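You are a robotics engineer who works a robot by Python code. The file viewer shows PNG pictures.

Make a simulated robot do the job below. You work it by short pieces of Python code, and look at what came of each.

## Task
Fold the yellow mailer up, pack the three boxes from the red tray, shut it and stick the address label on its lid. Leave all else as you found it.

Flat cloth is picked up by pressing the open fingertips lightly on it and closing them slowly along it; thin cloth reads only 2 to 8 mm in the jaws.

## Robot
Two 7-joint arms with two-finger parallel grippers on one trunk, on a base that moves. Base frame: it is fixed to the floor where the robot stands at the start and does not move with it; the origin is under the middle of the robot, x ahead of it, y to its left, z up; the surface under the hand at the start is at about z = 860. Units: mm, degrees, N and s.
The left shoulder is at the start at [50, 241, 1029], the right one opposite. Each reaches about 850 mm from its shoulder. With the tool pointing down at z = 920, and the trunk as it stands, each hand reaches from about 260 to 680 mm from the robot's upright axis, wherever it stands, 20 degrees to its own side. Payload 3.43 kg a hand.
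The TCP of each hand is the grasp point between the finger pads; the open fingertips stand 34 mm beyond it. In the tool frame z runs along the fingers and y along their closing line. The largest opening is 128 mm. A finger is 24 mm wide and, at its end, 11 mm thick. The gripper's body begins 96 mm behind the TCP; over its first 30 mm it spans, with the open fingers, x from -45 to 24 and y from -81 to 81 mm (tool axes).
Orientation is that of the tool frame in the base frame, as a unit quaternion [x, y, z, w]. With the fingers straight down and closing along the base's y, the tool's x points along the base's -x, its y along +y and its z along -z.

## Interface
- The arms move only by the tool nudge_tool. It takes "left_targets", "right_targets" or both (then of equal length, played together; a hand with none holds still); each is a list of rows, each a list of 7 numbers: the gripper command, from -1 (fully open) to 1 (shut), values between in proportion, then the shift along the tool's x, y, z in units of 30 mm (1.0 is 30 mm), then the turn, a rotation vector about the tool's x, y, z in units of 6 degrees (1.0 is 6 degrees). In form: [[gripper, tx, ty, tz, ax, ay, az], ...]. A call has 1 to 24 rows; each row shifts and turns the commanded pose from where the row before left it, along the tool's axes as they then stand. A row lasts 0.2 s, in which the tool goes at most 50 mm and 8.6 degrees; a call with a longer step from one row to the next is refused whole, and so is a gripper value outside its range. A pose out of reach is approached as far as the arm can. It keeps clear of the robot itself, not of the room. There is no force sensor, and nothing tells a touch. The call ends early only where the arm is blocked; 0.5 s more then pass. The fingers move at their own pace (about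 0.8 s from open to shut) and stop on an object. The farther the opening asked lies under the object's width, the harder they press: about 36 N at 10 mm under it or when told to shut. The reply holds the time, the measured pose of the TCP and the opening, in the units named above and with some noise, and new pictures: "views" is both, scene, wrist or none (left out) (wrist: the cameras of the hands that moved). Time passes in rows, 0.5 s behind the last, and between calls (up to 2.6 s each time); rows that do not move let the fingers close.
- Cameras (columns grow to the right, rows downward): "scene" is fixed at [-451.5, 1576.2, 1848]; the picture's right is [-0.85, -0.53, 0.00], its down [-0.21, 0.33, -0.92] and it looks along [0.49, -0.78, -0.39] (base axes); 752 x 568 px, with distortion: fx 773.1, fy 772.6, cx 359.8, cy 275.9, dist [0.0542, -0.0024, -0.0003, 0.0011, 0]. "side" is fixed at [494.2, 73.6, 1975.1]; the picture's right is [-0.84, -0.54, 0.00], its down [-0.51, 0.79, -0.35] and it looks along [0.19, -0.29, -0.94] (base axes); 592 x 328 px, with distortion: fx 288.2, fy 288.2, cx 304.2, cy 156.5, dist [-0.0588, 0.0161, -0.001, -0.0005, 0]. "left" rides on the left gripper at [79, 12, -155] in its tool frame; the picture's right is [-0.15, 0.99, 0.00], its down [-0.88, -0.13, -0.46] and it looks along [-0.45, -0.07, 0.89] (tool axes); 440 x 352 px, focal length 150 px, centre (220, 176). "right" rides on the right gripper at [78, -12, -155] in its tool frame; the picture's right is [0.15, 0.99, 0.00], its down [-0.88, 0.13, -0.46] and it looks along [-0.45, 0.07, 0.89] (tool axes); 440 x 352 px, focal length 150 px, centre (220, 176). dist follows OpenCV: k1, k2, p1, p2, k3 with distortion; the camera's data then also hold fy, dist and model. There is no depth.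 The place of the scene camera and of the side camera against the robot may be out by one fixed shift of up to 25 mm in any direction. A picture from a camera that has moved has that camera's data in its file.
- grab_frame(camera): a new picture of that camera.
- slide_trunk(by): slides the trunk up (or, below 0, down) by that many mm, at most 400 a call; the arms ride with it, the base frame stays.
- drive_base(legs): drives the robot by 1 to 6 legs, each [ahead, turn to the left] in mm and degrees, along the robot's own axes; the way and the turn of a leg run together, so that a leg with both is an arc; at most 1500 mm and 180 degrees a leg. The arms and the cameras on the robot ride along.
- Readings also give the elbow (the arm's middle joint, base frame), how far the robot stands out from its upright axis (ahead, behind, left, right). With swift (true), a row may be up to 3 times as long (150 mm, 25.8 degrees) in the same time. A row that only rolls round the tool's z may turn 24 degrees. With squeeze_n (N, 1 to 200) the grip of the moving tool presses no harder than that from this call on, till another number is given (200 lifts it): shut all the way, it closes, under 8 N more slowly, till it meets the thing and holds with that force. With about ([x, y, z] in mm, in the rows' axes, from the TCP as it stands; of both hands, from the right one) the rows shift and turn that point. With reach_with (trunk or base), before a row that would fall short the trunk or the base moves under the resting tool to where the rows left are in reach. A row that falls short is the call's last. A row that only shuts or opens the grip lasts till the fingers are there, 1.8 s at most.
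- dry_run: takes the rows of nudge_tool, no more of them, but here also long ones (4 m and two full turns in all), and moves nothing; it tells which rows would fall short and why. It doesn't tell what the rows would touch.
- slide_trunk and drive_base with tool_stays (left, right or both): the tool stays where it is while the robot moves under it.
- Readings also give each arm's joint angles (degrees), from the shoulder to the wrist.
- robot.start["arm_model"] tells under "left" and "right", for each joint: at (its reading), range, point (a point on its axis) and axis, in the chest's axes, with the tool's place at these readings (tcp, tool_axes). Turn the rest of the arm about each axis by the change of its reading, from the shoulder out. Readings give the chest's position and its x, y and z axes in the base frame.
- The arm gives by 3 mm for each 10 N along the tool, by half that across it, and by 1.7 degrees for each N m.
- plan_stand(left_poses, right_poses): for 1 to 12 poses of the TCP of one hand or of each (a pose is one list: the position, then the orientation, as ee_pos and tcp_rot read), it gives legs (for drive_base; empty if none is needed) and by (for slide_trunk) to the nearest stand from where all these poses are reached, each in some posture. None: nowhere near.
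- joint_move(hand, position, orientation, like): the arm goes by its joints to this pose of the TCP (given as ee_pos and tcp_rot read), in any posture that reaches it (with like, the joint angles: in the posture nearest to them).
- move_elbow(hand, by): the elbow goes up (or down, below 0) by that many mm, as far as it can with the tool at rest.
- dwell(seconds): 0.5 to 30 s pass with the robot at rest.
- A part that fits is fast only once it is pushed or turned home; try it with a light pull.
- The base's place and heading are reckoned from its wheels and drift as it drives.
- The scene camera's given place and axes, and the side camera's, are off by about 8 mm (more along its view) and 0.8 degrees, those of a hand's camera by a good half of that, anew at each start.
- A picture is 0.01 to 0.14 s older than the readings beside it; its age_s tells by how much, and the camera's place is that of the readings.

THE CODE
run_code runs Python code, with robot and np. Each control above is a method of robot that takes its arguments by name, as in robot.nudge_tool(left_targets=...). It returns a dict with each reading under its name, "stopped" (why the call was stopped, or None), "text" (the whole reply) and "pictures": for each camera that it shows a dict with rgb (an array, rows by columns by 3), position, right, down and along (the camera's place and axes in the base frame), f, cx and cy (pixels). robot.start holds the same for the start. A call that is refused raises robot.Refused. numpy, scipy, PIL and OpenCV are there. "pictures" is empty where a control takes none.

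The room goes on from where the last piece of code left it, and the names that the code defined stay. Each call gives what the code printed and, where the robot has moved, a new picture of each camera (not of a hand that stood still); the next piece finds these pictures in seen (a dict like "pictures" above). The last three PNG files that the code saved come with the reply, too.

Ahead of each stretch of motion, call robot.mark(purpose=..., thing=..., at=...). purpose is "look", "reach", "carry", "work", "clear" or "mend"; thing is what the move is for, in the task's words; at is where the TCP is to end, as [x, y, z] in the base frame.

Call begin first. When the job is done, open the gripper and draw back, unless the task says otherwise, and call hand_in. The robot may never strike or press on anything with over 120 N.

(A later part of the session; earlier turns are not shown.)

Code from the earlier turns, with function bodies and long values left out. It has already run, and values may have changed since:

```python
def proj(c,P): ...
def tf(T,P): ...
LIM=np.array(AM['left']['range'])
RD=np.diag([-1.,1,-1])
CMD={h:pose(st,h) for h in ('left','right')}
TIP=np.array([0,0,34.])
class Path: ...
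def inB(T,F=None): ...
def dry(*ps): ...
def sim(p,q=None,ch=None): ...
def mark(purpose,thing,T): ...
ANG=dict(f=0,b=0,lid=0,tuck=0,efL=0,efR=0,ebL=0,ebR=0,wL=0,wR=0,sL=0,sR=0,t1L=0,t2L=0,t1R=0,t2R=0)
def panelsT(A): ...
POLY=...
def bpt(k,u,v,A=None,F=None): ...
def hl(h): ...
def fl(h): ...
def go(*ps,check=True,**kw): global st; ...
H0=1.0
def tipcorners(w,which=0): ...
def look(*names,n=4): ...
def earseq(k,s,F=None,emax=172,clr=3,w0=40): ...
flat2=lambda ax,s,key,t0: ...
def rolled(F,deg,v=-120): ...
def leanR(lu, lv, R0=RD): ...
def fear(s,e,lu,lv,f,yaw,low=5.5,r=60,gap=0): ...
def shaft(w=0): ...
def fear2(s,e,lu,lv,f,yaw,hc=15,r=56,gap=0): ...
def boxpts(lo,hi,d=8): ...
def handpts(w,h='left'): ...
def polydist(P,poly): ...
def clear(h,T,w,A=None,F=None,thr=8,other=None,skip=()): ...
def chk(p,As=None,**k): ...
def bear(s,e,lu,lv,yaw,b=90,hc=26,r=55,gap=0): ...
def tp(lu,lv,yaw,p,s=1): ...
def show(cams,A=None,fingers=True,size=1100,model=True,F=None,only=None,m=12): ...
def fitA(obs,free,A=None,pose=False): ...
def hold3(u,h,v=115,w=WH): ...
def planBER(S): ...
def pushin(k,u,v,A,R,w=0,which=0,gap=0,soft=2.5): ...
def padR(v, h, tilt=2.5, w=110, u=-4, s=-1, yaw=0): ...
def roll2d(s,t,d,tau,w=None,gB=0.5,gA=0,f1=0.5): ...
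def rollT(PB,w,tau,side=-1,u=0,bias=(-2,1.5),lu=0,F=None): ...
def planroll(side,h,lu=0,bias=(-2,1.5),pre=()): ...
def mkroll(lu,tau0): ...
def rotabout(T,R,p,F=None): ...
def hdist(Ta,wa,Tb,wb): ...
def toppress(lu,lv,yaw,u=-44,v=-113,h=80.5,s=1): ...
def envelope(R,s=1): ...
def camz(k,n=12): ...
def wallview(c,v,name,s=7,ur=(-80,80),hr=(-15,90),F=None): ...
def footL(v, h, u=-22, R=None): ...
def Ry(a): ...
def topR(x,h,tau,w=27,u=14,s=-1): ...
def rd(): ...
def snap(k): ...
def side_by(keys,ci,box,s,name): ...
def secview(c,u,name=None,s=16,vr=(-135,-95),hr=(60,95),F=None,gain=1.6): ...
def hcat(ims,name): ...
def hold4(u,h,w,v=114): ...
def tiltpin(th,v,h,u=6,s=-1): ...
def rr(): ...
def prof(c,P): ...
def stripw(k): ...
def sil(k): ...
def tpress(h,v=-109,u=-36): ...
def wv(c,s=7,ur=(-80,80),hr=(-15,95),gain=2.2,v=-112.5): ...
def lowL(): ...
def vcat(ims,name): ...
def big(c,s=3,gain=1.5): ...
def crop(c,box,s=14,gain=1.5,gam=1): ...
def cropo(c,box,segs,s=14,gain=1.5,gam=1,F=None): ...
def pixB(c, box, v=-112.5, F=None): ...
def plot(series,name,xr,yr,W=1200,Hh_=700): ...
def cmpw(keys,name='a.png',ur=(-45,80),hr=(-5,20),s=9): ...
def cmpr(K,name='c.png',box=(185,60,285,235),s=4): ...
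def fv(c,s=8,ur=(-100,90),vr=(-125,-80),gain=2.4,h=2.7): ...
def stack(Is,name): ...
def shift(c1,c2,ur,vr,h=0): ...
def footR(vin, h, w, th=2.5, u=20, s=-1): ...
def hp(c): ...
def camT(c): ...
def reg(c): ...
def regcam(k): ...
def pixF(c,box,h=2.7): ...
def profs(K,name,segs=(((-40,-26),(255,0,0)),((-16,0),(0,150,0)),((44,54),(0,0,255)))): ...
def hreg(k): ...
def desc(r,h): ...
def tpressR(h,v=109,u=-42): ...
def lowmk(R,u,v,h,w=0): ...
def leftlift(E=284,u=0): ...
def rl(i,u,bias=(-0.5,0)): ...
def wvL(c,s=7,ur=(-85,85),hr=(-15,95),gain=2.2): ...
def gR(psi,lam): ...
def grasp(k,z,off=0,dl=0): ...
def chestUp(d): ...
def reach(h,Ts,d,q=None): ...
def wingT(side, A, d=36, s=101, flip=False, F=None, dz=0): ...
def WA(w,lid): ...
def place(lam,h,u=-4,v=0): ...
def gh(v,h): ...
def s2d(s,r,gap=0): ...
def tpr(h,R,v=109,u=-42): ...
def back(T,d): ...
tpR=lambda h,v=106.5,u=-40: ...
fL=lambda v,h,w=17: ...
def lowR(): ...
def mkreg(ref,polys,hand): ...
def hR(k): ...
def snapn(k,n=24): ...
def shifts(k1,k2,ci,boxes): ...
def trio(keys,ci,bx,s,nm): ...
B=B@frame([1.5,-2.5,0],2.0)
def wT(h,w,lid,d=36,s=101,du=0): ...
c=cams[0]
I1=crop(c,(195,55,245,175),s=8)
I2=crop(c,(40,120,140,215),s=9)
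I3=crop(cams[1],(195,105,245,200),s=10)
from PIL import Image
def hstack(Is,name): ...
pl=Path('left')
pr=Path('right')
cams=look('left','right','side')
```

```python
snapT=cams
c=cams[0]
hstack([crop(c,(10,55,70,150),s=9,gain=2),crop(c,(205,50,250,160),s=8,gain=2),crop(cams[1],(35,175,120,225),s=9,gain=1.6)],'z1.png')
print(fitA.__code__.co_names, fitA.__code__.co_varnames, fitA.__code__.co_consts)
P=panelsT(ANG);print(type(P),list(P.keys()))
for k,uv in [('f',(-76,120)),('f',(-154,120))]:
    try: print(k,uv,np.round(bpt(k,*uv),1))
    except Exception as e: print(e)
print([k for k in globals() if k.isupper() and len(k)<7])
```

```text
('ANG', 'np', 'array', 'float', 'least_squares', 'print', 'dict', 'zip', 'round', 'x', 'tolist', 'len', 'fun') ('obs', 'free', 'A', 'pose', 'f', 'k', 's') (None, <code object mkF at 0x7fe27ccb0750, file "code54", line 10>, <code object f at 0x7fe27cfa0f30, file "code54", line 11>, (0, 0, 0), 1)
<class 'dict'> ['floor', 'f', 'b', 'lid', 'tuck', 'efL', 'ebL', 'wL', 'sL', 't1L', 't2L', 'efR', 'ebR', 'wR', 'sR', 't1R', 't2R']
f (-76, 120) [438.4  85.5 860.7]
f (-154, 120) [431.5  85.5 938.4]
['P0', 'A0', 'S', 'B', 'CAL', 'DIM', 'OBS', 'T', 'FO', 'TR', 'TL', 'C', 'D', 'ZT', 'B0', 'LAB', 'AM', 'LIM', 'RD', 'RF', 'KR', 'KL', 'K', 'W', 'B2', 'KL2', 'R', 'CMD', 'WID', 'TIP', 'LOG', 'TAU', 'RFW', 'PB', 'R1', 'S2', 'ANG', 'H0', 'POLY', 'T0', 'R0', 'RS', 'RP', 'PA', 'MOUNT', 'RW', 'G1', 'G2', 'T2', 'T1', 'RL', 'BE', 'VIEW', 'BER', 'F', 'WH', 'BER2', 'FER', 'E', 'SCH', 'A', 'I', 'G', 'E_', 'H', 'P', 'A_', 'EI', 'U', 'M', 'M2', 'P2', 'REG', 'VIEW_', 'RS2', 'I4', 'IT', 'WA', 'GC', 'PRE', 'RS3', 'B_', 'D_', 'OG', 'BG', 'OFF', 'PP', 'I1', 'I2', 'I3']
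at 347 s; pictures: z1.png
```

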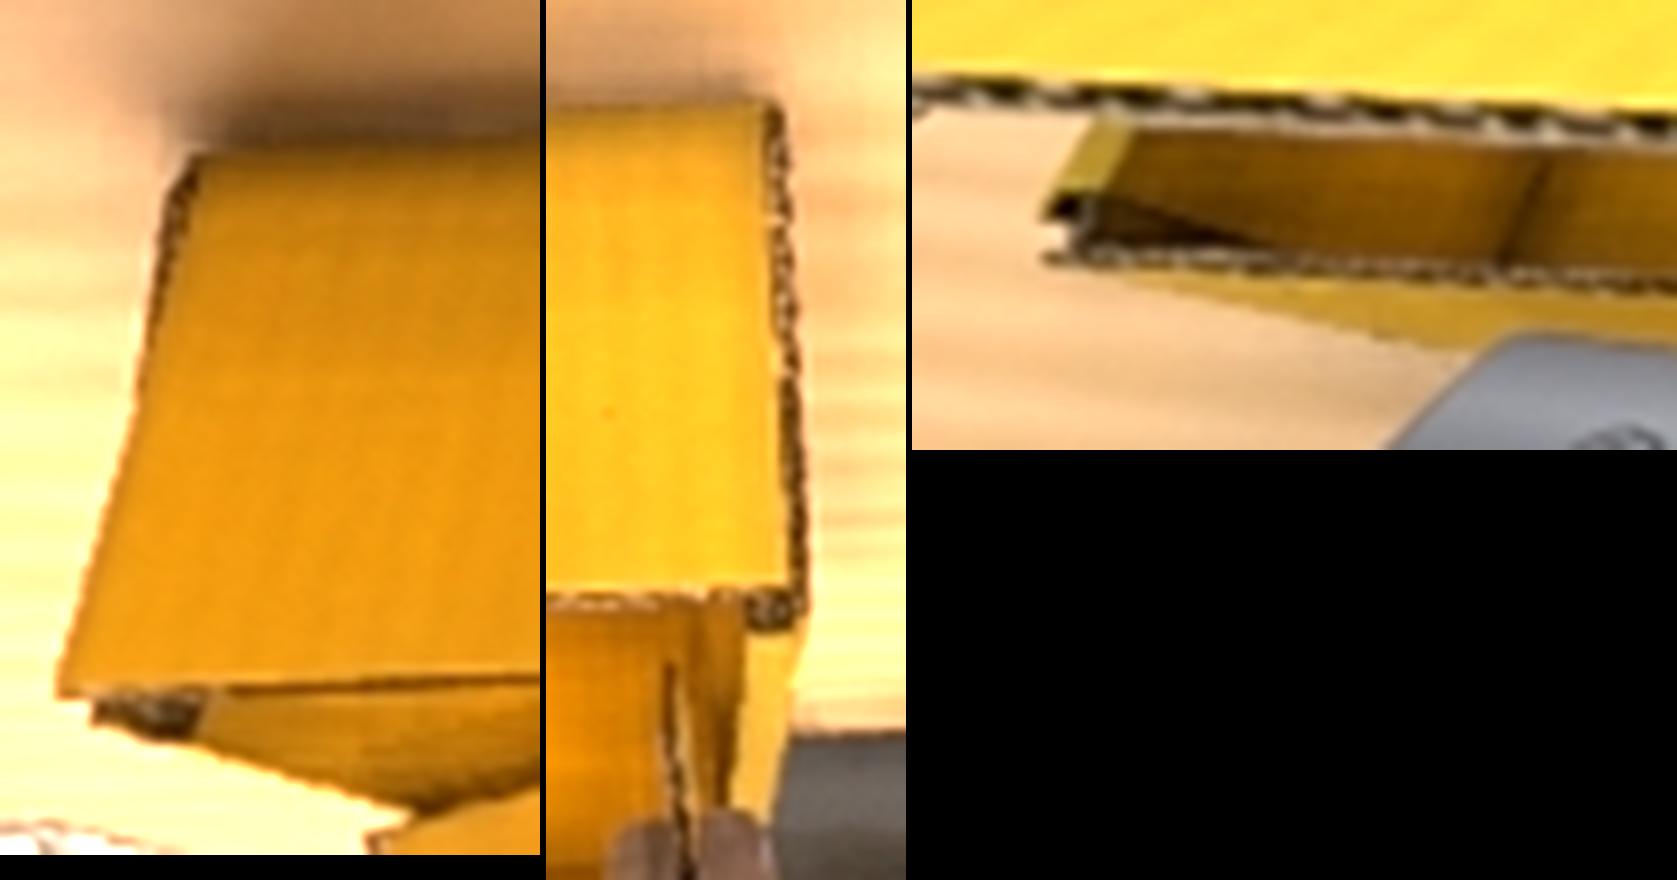

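```python
print({k:np.round(np.array(v),1).tolist() for k,v in POLY.items() if k in ('f','b','lid','tuck','wL','floor','efL','sL','t1L')})
print(H0)
from scipy.optimize import least_squares
from scipy.spatial.transform import Rotation as Rot
def F6(x,F0):
    T=np.eye(4);T[:3,:3]=Rot.from_rotvec(np.radians(x[3:6])).as_matrix();T[:3,3]=x[:3];return F0@T
cl,cr=cams[0],cams[1]
obs=[(cl,'f',(-76,-120),(10+190/9,55+160/9)),(cl,'f',(-154,-120),(10+58/9,55+693/9)),
     (cl,'f',(-76,120),(205+(770-546)/8,50+103/8)),(cl,'f',(-154,120),(205+(797-546)/8,50+590/8)),
     (cr,'f',(-154,120),(35+(1045-912)/9,175+258/9))]
def res(x,mask):
    y=np.zeros(7);y[mask]=x
    A=dict(ANG);A['f']=ANG['f']+y[6];Fx=F6(y,B)
    return np.concatenate([proj(c,bpt(k,*uv,A=A,F=Fx)).ravel()-np.array(px) for c,k,uv,px in obs])
for mask in ([0,1,5],[0,1,5,6],[0,1,2,4,5]):
    s=least_squares(res,np.zeros(len(mask)),args=(mask,));print(mask,np.round(s.x,1),np.round(s.fun,1))
```

```text
{'floor': [[-76, -120], [-76, 120], [76, 120], [76, -120]], 'f': [[-76, -117], [-153, -117], [-153, 117], [-76, 117]], 'b': [[76, -117], [153, -117], [153, 117], [76, 117]], 'lid': [[153.3, -109.0], [302.0, -109.0], [302.0, 109.0], [153.3, 109.0]], 'tuck': [[302, -105], [358, -104], [370, -98], [375, -86], [375, 86], [370, 98], [358, 104], [302, 105]], 'efL': [[-79.0, 117.0], [-79.0, 189.5], [-136.0, 189.5], [-148.5, 165.0], [-151.0, 117.0]], 'wL': [[155, 109], [157, 121], [170, 141], [190, 159], [218, 178], [272, 178], [296, 109]], 'sL': [[-76, 120], [-76, 198], [76, 198], [76, 120]], 't1L': [[-74, 198], [-74, 205], [74, 205], [74, 198]]}
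1.0
[0, 1, 5] [10.6  0.1 -0.3] [ 1.3 -0.5 -0.6 -0.8 -1.5 -1.3 -0.9 -3.  -1.6 -4.1]
[0, 1, 5, 6] [10.4  0.1 -0.3  0.2] [ 1.2 -0.6 -0.5 -0.7 -1.5 -1.4 -0.9 -3.  -1.6 -4.1]
[0, 1, 2, 4, 5] [10.   0.2  0.6  0.3 -0.2] [ 0.8  0.1 -0.7  0.2 -1.5 -1.2 -0.9 -2.3 -2.5 -4. ]
at 347 s; pictures: none, as the robot has not moved
```

```python
obs=[(cl,'f',(-76,-117),(10+190/9,55+160/9)),(cl,'f',(-153,-117),(10+58/9,55+690/9)),
     (cl,'f',(-76,117),(205+(765-546)/8,50+103/8)),(cl,'f',(-153,117),(205+(797-546)/8,50+590/8)),
     (cr,'f',(-153,117),(35+(1045-912)/9,175+258/9))]
for mask in ([0,1,5],[0,1,5,6],[0,1,2,4,5]):
    s=least_squares(res,np.zeros(len(mask)),args=(mask,));print(mask,np.round(s.x,1),np.round(s.fun,1))
Bold=B.copy()
Bn=F6(np.array([9.0,0.3,0,0,0,-0.2]),B)
A=dict(ANG);A['b']=90.5;A['lid']=61-(90.5-ANG['b'])
show(cams,A,F=Bn)
print(np.round(bpt('lid',153.3,0,A=A,F=Bn),1),np.round(bpt('lid',153.3,0,A=ANG,F=B),1))
```

```text
[0, 1, 5] [ 9.   1.2 -1. ] [ 2.3 -2.8  0.5 -2.7 -1.7 -1.3 -1.8 -3.9 -0.2 -3.8]
[0, 1, 5, 6] [ 9.   1.2 -1.   0. ] [ 2.3 -2.8  0.5 -2.7 -1.7 -1.3 -1.8 -3.9 -0.2 -3.8]
[0, 1, 2, 4, 5] [ 7.6  1.5  2.5  0.4 -0.7] [ 1.  -0.9 -0.4 -0.  -1.7 -0.6 -1.8 -1.9 -3.  -3.4]
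[599.5 -33.4 938. ] [598.9 -33.4 937.6]
at 347 s; pictures: a.png, b.png, c.png
```

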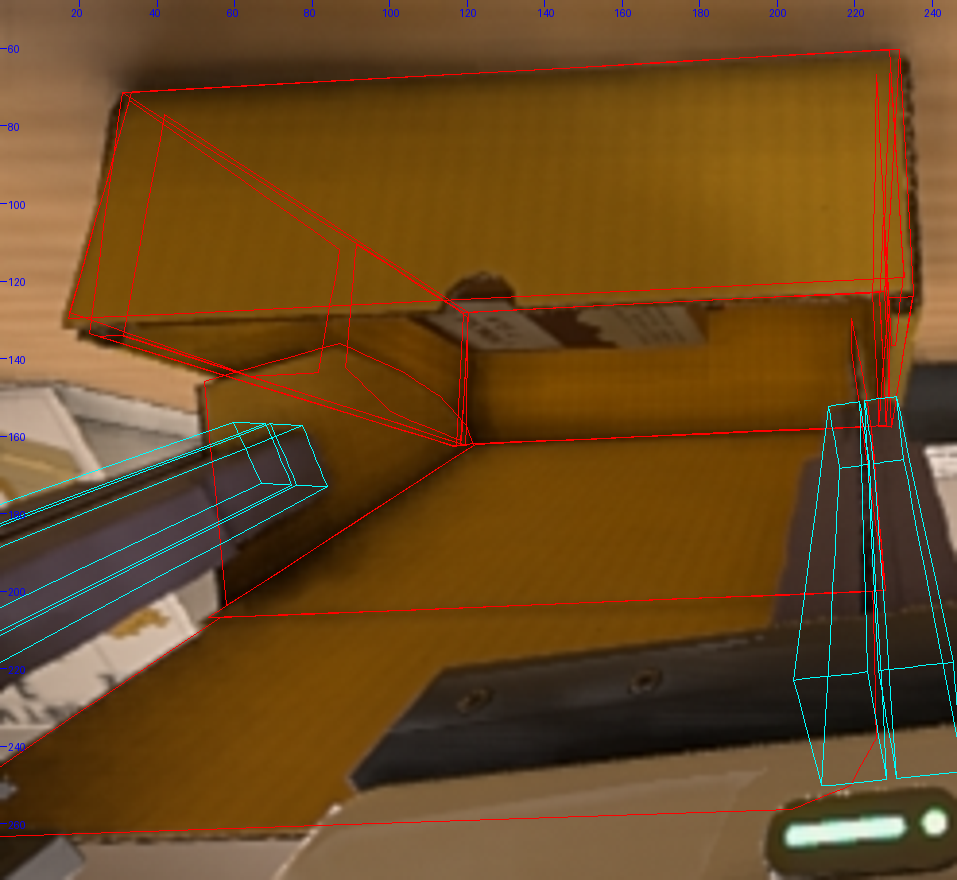

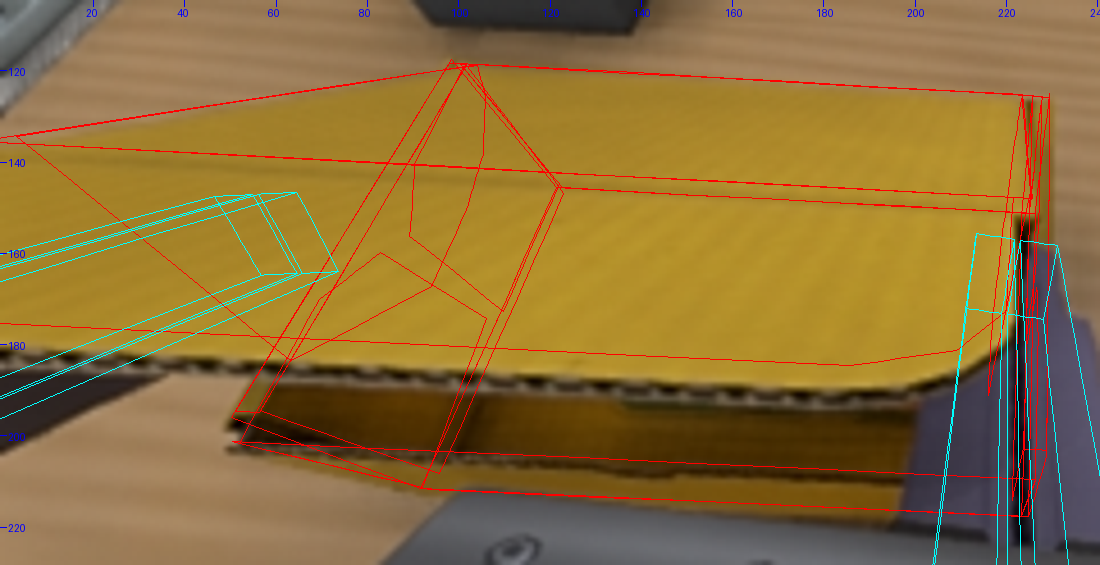

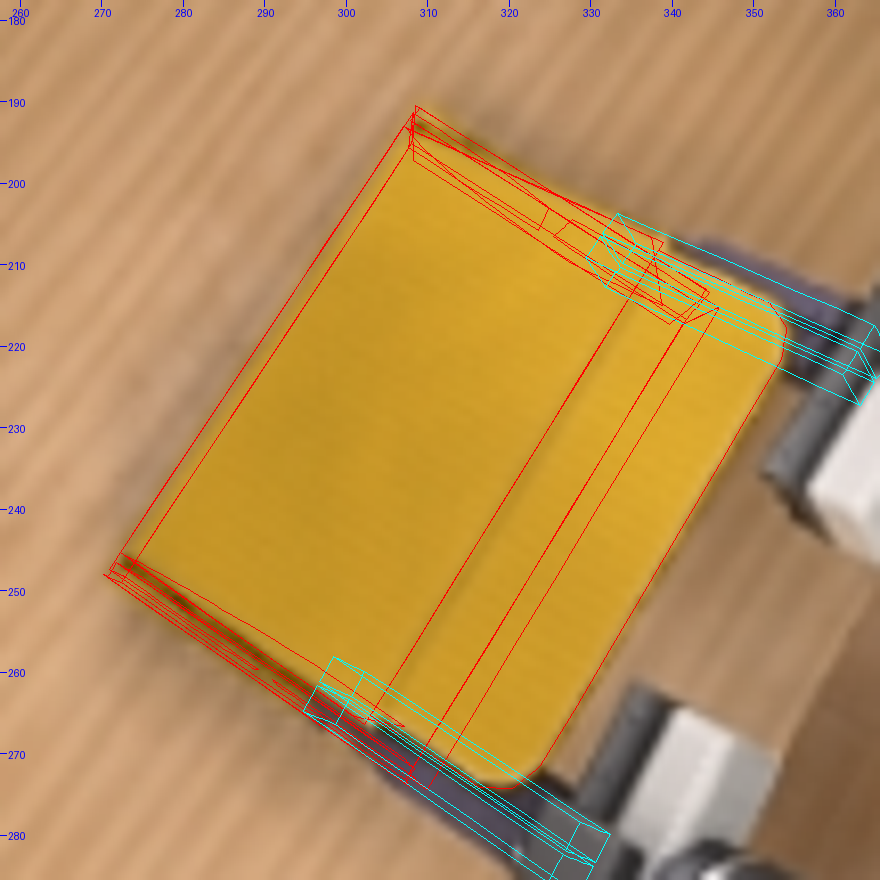

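```python
B=Bn.copy();Bi=np.linalg.inv(B);ANG.update(A)
print(ANG);print(LIM);print(TIP);print(RD)
for h in CMD: print(h,np.round(inB(CMD[h]),2))
print(np.round(tipcorners(0),1));print(np.round(tipcorners(100),1))
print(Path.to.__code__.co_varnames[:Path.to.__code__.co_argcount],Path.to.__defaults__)
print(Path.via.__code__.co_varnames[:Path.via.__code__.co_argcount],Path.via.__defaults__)
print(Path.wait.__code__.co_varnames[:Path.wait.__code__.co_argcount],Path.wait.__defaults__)
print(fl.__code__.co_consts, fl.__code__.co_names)
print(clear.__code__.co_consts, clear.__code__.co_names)
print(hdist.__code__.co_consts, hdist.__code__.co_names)
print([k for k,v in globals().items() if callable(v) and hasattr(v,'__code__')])
```

```text
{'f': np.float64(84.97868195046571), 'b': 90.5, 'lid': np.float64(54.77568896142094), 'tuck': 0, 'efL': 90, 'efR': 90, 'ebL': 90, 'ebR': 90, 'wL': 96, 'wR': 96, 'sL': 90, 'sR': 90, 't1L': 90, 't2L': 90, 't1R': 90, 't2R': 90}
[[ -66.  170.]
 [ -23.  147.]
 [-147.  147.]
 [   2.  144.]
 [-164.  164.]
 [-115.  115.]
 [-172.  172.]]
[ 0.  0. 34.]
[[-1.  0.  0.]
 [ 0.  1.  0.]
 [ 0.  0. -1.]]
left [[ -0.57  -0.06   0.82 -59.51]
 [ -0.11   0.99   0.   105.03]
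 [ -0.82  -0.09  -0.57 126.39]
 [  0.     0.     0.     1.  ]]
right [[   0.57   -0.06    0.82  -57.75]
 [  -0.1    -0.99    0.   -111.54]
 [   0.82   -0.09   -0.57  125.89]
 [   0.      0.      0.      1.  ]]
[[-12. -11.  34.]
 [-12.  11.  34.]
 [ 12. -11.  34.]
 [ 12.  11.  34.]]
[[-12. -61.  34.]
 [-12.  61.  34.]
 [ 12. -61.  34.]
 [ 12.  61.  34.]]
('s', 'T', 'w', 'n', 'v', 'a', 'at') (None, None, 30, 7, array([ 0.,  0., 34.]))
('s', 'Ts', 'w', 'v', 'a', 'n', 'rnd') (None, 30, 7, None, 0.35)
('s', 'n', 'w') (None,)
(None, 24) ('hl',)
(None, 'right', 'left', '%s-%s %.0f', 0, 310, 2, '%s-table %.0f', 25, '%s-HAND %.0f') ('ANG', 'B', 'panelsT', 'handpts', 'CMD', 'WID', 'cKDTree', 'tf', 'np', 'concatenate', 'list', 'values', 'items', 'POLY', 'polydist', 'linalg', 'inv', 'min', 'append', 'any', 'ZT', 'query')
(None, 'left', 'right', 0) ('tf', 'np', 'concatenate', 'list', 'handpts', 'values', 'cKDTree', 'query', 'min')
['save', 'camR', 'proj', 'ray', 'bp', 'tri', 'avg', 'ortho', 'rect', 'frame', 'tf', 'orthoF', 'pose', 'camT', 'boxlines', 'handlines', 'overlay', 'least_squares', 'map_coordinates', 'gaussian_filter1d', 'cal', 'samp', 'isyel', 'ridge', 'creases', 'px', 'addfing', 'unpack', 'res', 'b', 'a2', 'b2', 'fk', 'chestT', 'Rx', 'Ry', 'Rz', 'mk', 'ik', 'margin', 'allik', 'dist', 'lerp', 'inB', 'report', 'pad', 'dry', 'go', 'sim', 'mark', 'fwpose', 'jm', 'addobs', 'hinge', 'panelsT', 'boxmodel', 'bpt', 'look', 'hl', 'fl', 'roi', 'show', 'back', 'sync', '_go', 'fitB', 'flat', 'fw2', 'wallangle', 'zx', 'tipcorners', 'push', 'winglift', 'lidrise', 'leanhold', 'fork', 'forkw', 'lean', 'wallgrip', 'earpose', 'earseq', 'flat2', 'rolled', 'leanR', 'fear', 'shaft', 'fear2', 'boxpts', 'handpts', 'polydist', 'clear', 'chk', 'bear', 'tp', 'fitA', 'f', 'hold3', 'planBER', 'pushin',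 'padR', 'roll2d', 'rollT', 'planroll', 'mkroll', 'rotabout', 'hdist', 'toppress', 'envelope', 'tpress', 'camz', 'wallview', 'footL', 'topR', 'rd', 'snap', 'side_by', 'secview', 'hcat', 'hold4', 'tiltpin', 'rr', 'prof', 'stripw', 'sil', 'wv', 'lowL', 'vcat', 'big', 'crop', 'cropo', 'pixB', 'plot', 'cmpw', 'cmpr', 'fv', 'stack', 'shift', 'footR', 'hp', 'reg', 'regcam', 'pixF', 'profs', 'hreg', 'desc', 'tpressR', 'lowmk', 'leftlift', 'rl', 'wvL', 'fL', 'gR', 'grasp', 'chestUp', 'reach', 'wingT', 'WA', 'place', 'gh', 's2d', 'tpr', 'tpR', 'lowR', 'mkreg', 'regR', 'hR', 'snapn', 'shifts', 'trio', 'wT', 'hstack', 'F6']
at 347 s; pictures: none, as the robot has not moved
```

```python
hp_=handpts('left',0)
for k,v in hp_.items():
    print(k,np.round(v.min(0),1),np.round(v.max(0),1))
for k in hp_:
    if 'f' in k[:1]:
        v=hp_[k]
        for z in [34,25,15,5,0,-10,-20,-40,-60,-80]:
            m=np.abs(v[:,2]-z)<3
            if m.any(): print(k,z,np.round(v[m].min(0),1),np.round(v[m].max(0),1))
        break
def shB(T,d):
    T=T.copy();T[:3,3]+=B[:3,:3]@np.array(d,float);return T
def rotB(T,ax,deg,at=TIP):
    p=tf(T,np.array(at,float)).ravel();Rm=Rot.from_rotvec(B[:3,:3]@np.array(ax,float)*np.radians(deg)).as_matrix()
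    O=T.copy();O[:3,:3]=Rm@T[:3,:3];O[:3,3]=p+Rm@(T[:3,3]-p);return O
for h,sg in (('left',1),('right',-1)):
    T0=CMD[h]
    Ts=[back(T0,20),back(T0,42),shB(back(T0,50),(0,sg*35,0))]
    for T in Ts:
        print(h,reach(h,[T],0))
```

```text
Traceback (most recent call last):
  File "code212", line 1, in <module>
    hp_=handpts('left',0)
  File "code52", line 11, in handpts
    f.append(boxpts([-12,s*w/2,-2],[12,s*(w/2+11),34],6));sh.append(boxpts([-12,s*w/2,-96],[12,s*(w/2+18),-2],8))
                         ~~~^~
TypeError: unsupported operand type(s) for /: 'str' and 'int'
at 347 s; pictures: none, as the robot has not moved
```

```python
hp_=handpts(0,'left')
for k,v in hp_.items():
    print(k,np.round(v.min(0),1),np.round(v.max(0),1))
def shB(T,d):
    T=T.copy();T[:3,3]+=B[:3,:3]@np.array(d,float);return T
def rotB(T,ax,deg,at=TIP):
    p=tf(T,np.array(at,float)).ravel();Rm=Rot.from_rotvec(B[:3,:3]@np.array(ax,float)*np.radians(deg)).as_matrix()
    O=T.copy();O[:3,:3]=Rm@T[:3,:3];O[:3,3]=p+Rm@(T[:3,3]-p);return O
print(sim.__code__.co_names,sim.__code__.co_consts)
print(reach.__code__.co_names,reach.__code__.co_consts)
for h,sg in (('left',1),('right',-1)):
    T0=CMD[h]
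    Ts=[back(T0,20),back(T0,42),shB(back(T0,50),(0,sg*35,0))]
    for T in Ts:
        print(h,reach(h,[T],0))
```

```text
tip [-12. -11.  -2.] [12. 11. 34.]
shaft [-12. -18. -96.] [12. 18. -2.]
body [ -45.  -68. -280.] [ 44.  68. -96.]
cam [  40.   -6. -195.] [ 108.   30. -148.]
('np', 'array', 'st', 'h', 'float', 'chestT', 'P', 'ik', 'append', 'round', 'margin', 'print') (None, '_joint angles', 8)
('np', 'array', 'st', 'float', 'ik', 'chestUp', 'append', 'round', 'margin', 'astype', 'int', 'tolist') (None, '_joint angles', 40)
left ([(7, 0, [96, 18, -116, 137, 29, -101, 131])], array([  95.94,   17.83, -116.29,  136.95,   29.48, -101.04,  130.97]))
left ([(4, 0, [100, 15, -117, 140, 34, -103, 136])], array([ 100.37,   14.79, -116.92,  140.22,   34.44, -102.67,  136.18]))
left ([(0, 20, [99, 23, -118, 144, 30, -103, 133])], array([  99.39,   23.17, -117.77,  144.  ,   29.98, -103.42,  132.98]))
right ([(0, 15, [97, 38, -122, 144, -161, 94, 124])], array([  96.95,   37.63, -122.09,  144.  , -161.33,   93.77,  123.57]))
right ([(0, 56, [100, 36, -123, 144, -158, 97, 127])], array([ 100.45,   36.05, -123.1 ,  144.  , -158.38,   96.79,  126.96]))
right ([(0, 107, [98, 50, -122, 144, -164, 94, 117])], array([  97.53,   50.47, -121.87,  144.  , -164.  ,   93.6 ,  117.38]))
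at 347 s; pictures: none, as the robot has not moved
```

```python
def tipB(T): return tf(Bi,tf(T,TIP)).ravel()
def setTip(T,p):
    return shB(T,np.array(p,float)-tipB(T))
T0l,T0r=CMD['left'].copy(),CMD['right'].copy()
print(tipB(T0l),tipB(T0r))
def ro(T0,du,dv,dh,dl,yaw=0):
    T=rotB(T0,(0,1,0),dl);T=rotB(T,(0,0,1),yaw);return shB(T,(du,dv,dh))
seqR=[(-10,0,-1,5),(-24,0,-3,12),(-40,0,-4,20),(-60,0,-3,28),(-85,0,0,38),(-112,0,8,50)]
seqL=[(-12,0,2,2),(-27,0,2,6),(-42,0,2,11),(-50,20,4,16),(-48,48,10,24)]
for h,T0,seq in (('right',T0r,seqR),('left',T0l,seqL)):
    Ts=[ro(T0,*s) for s in seq]
    rs=reach(h,Ts,0)[0]
    for T,x in zip(Ts,rs):
        A=dict(ANG);A['wL']=A['wR']=88
        print(h,np.round(tipB(T)),np.round(inB(T)[:3,2],2),x,clear(h,T,16,A,thr=12))
```

```text
[-31.56 105.13 107.02] [ -29.81 -111.44  106.52]
right [ -40. -111.  106.] [ 0.77  0.   -0.64] (1, 0, [94, 41, -116, 143, -156, 89, 117]) ['tip-wR 5']
right [ -54. -111.  104.] [ 0.69  0.   -0.73] (2, 0, [94, 43, -110, 142, -144, 87, 112]) ['tip-wR 5']
right [ -70. -111.  103.] [ 0.58  0.   -0.82] (3, 0, [96, 44, -106, 141, -131, 85, 108]) ['tip-wR 7']
right [ -90. -111.  104.] [ 0.46  0.   -0.89] (5, 0, [98, 45, -103, 139, -119, 84, 103]) []
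right [-115. -111.  107.] [ 0.3   0.   -0.95] (8, 0, [101, 45, -100, 136, -104, 83, 98]) []
right [-142. -111.  115.] [ 0.09  0.   -1.  ] (14, 0, [103, 44, -99, 130, -88, 83, 91]) []
left [-44. 105. 109.] [ 0.8  0.  -0.6] (9, 0, [95, 19, -115, 135, 30, -99, 129]) ['tip-wL 1']
left [-59. 105. 109.] [ 0.76  0.   -0.65] (7, 0, [94, 21, -111, 137, 35, -99, 126]) ['tip-wL 3']
left [-74. 105. 109.] [ 0.7   0.   -0.72] (6, 0, [96, 21, -109, 138, 43, -96, 126]) ['tip-wL 12']
left [-82. 125. 111.] [ 0.63  0.   -0.77] (5, 0, [98, 27, -107, 139, 49, -92, 122]) []
left [-80. 153. 117.] [ 0.52  0.   -0.85] (6, 0, [101, 37, -103, 138, 60, -86, 110]) []
at 347 s; pictures: none, as the robot has not moved
```

```python
seqR=[(-8,0,-1,5.5),(-22,0,-3,13),(-39,0,-5,21),(-60,0,-4,29),(-85,0,0,38),(-108,0,8,46)]
seqL=[(-12,0,2,2),(-27,0,2,6),(-42,0,2,11),(-50,12,3,15),(-51,32,6,20),(-48,52,11,25)]
pl=Path('left').wait(3,20);pr=Path('right').wait(3,20)
A=dict(ANG);A['wL']=A['wR']=88
for a,b in zip(seqL,seqR):
    pl.to(ro(T0l,*a),20,n=1);pr.to(ro(T0r,*b),20,n=1)
    print(clear('left',ro(T0l,*a),20,A,thr=10),clear('right',ro(T0r,*b),20,A,thr=10))
dry(pl,pr)
```

```text
['tip-wL 3'] ['tip-wR 7']
['tip-wL 5'] ['tip-wR 7']
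[] ['tip-wR 8']
[] []
[] []
[] []
10 rows: every row is in reach
at 347 s; pictures: scene, side
```

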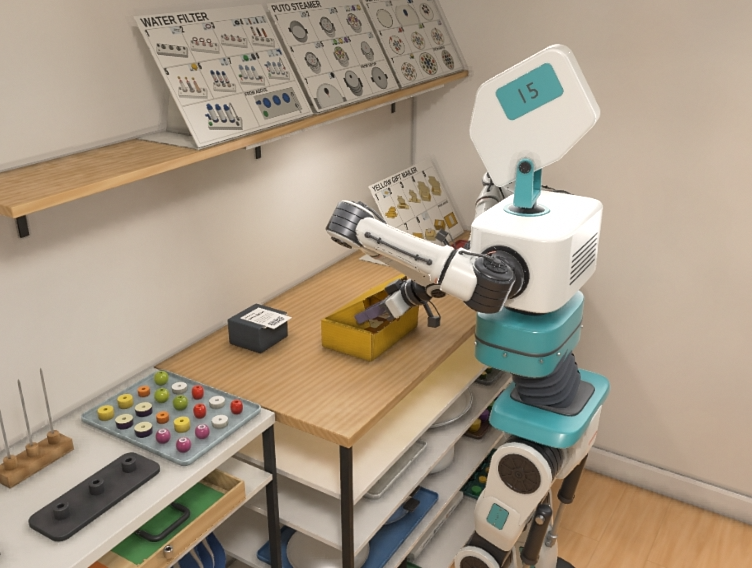

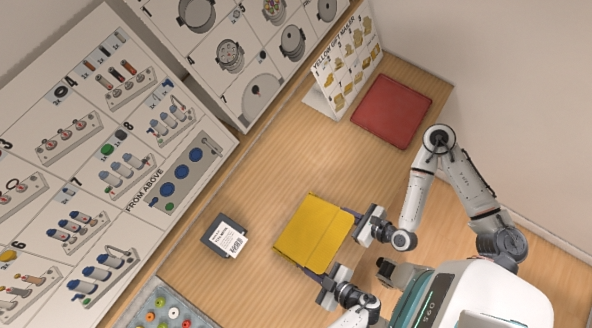

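```python
print(len(pl.P),len(pr.P))
mark('clear','lid wings of the yellow mailer',ro(T0l,*seqL[-1]))
r=go(pl,pr)
ANG['wL']=ANG['wR']=88
cams=look('left','right','side')
show(cams)
```

```text
10 10
10 rows: every row is in reach
t 350.2 stopped None chest [28.9, 0.8, 1220.6] [33.8, 1.8, 0.1]
left tipB [-77.1 158.7 118.6] err(B) [2.6 1.5 0.6] rot [-0.2  0.3 -0. ] w 20.0 q [118, 33, -120, 137, 66, -71, 115]
right tipB [-139.6 -108.1  112.7] err(B) [-1.7  3.3 -1.9] rot [ 0.1 -0.1 -0.3] w 19.7 q [104, 44, -100, 133, -92, 82, 94]
at 350 s; pictures: scene, right, left, side, a.png, b.png, c.png
```

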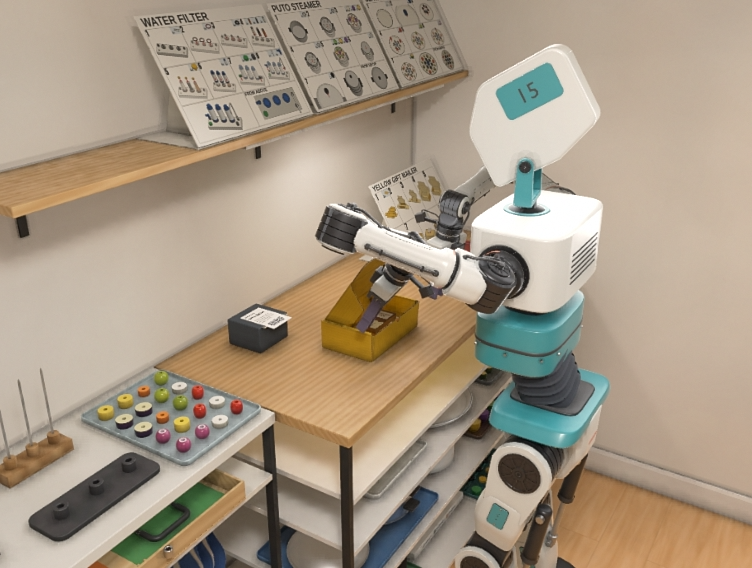

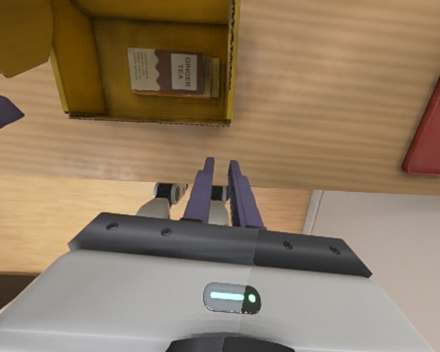

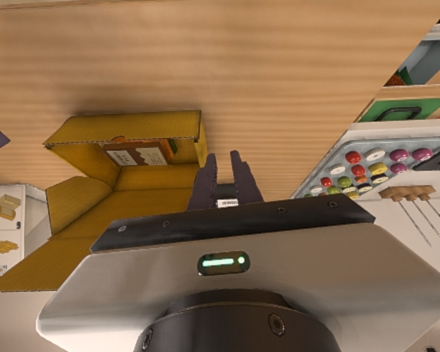

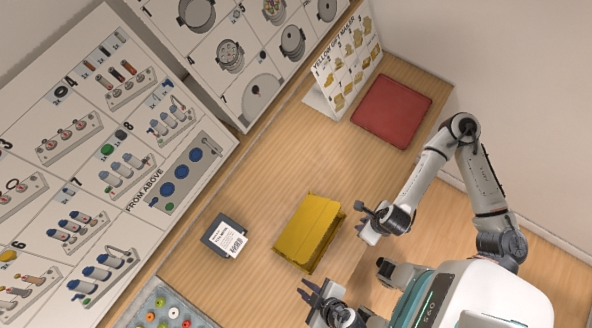

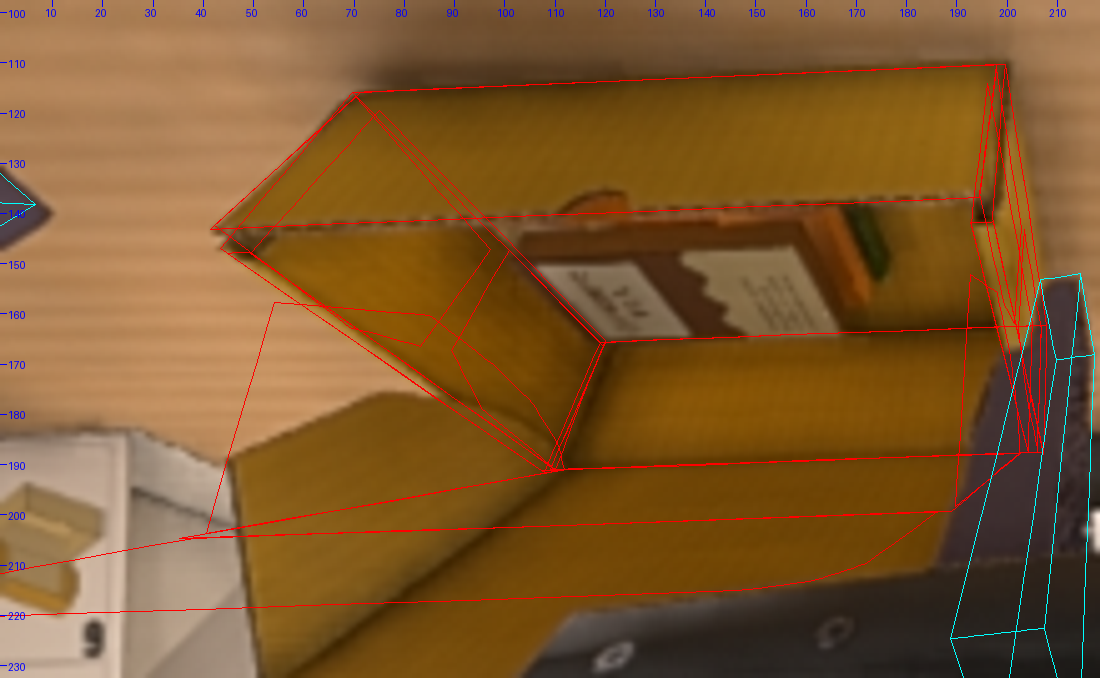

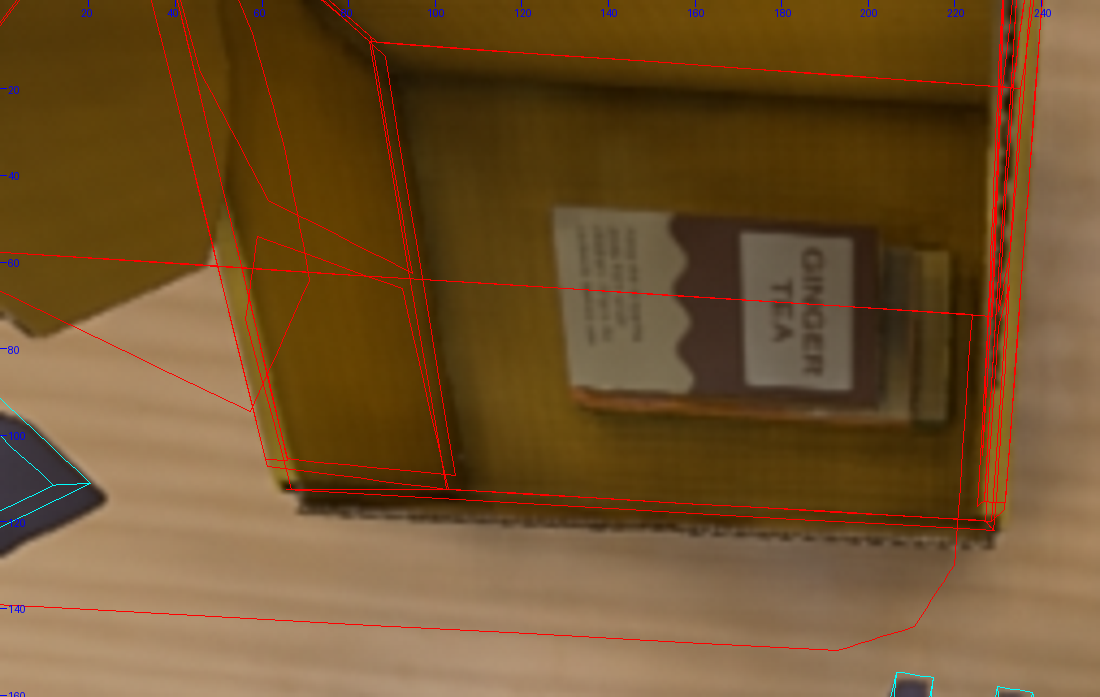

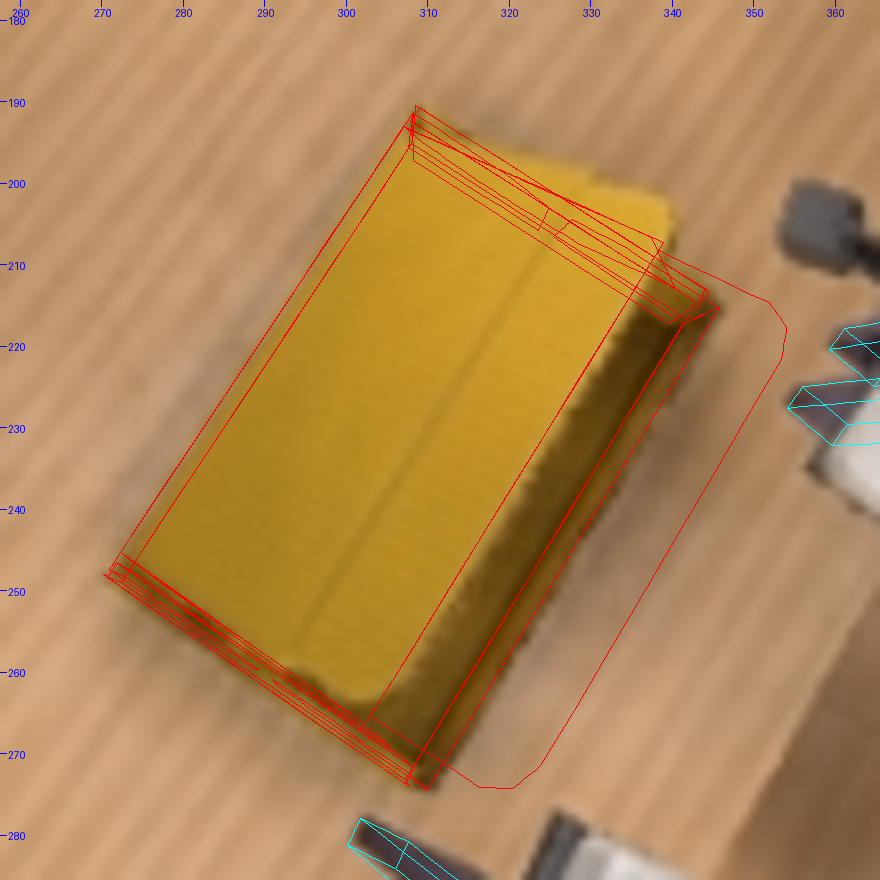

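```python
cl,cr,cs=cams
def fitG(obs,free,A0=None,F0=None,pose=False):
    A0=dict(ANG if A0 is None else A0);F0=B if F0 is None else F0
    def un(x):
        A=dict(A0);A.update(zip(free,x[:len(free)]))
        Fx=F6(np.array([x[-3],x[-2],0,0,0,x[-1]]),F0) if pose else F0
        return A,Fx
    def rs(x):
        A,Fx=un(x);return np.concatenate([proj(c,bpt(k,*uv,A=A,F=Fx)).ravel()-np.array(px) for c,k,uv,px in obs])
    s=least_squares(rs,np.array([A0[k] for k in free]+([0,0,0] if pose else []),float))
    print(dict(zip(free+(['du','dv','dyaw'] if pose else []),np.round(s.x,1).tolist())),np.round(s.fun,1))
    return un(s.x)
obs=[(cl,'wR',(272,-178),(45.8,188.6)),(cl,'wR',(218,-178),(76,175.5)),(cl,'lid',(153.3,-109),(112,191)),(cr,'wL',(218,178),(9,77.5)),(cl,'wR',(296,-109),(52,235))]
A,_=fitG(obs,['lid','wR','wL','b'])
show(cams,A)
```

```text
{'lid': -0.2, 'wR': 110.7, 'wL': 64.5, 'b': 114.1} [-0.8  4.7  0.6 -3.1 -7.3 -8.9  4.2 -9.3 -9.4  3.7]
at 350 s; pictures: a.png, b.png, c.png
```

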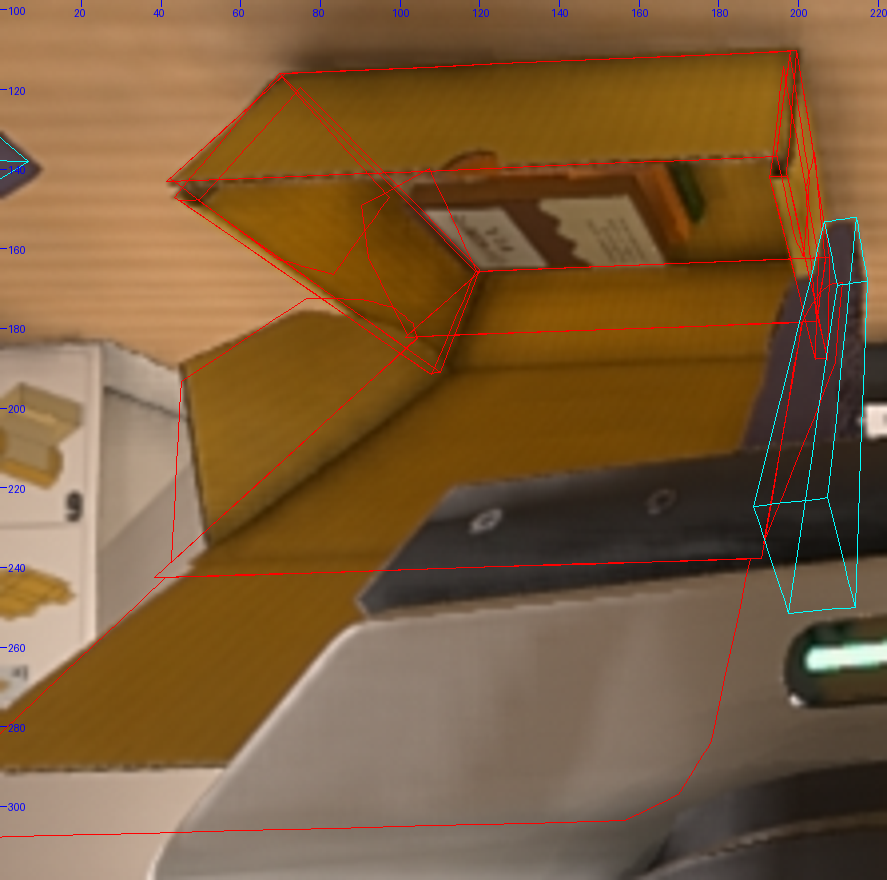

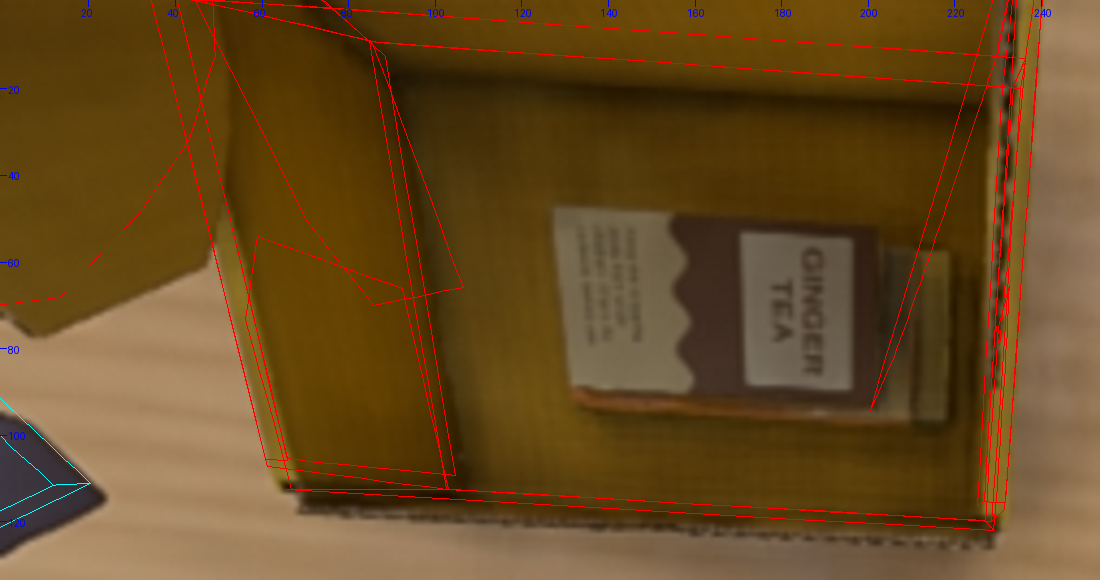

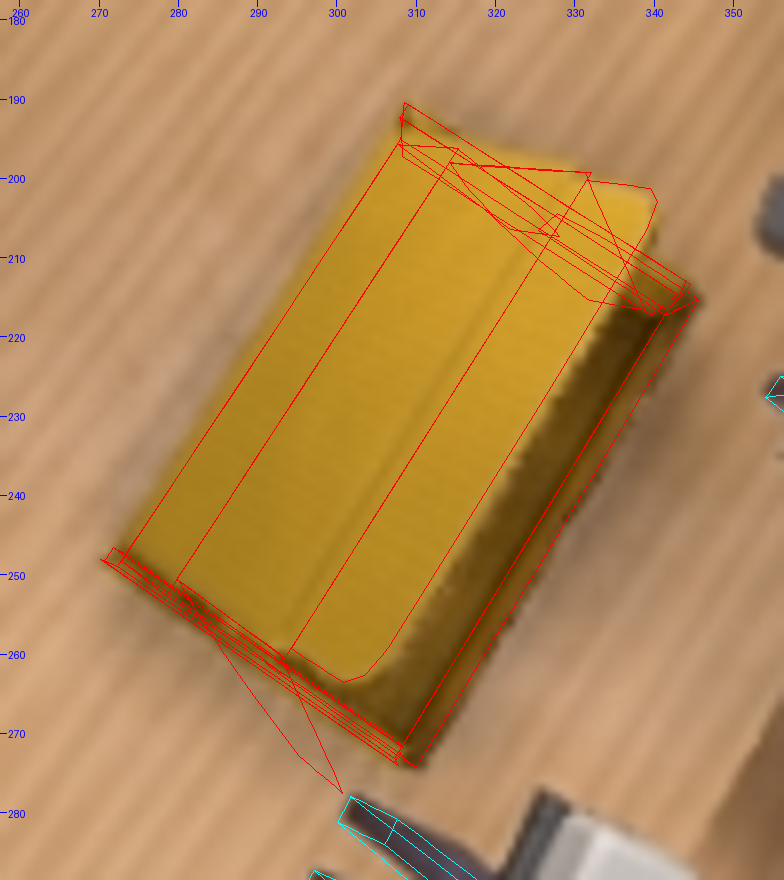

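```python
obs=[(cl,'wR',(272,-178),(45.8,188.6)),(cl,'wR',(218,-178),(76,175.5)),(cl,'lid',(153.3,-109),(112,191)),(cr,'wL',(272,178),(9,77.5)),(cl,'wR',(296,-109),(52,235))]
A,_=fitG(obs,['lid','wR','wL','b'])
A,_=fitG(obs,['lid','wR','wL'])
show(cams,A)
```

```text
{'lid': 30.1, 'wR': 93.3, 'wL': 92.7, 'b': 93.7} [-0.8 -1.3  1.1 -2.  -0.8 -0.9  0.  -3.4 -4.   0.5]
{'lid': 35.1, 'wR': 89.2, 'wL': 89.7} [-0.9 -2.5  0.9 -2.   0.3  0.   0.4 -5.3 -2.5 -1. ]
at 350 s; pictures: a.png, b.png, c.png
```

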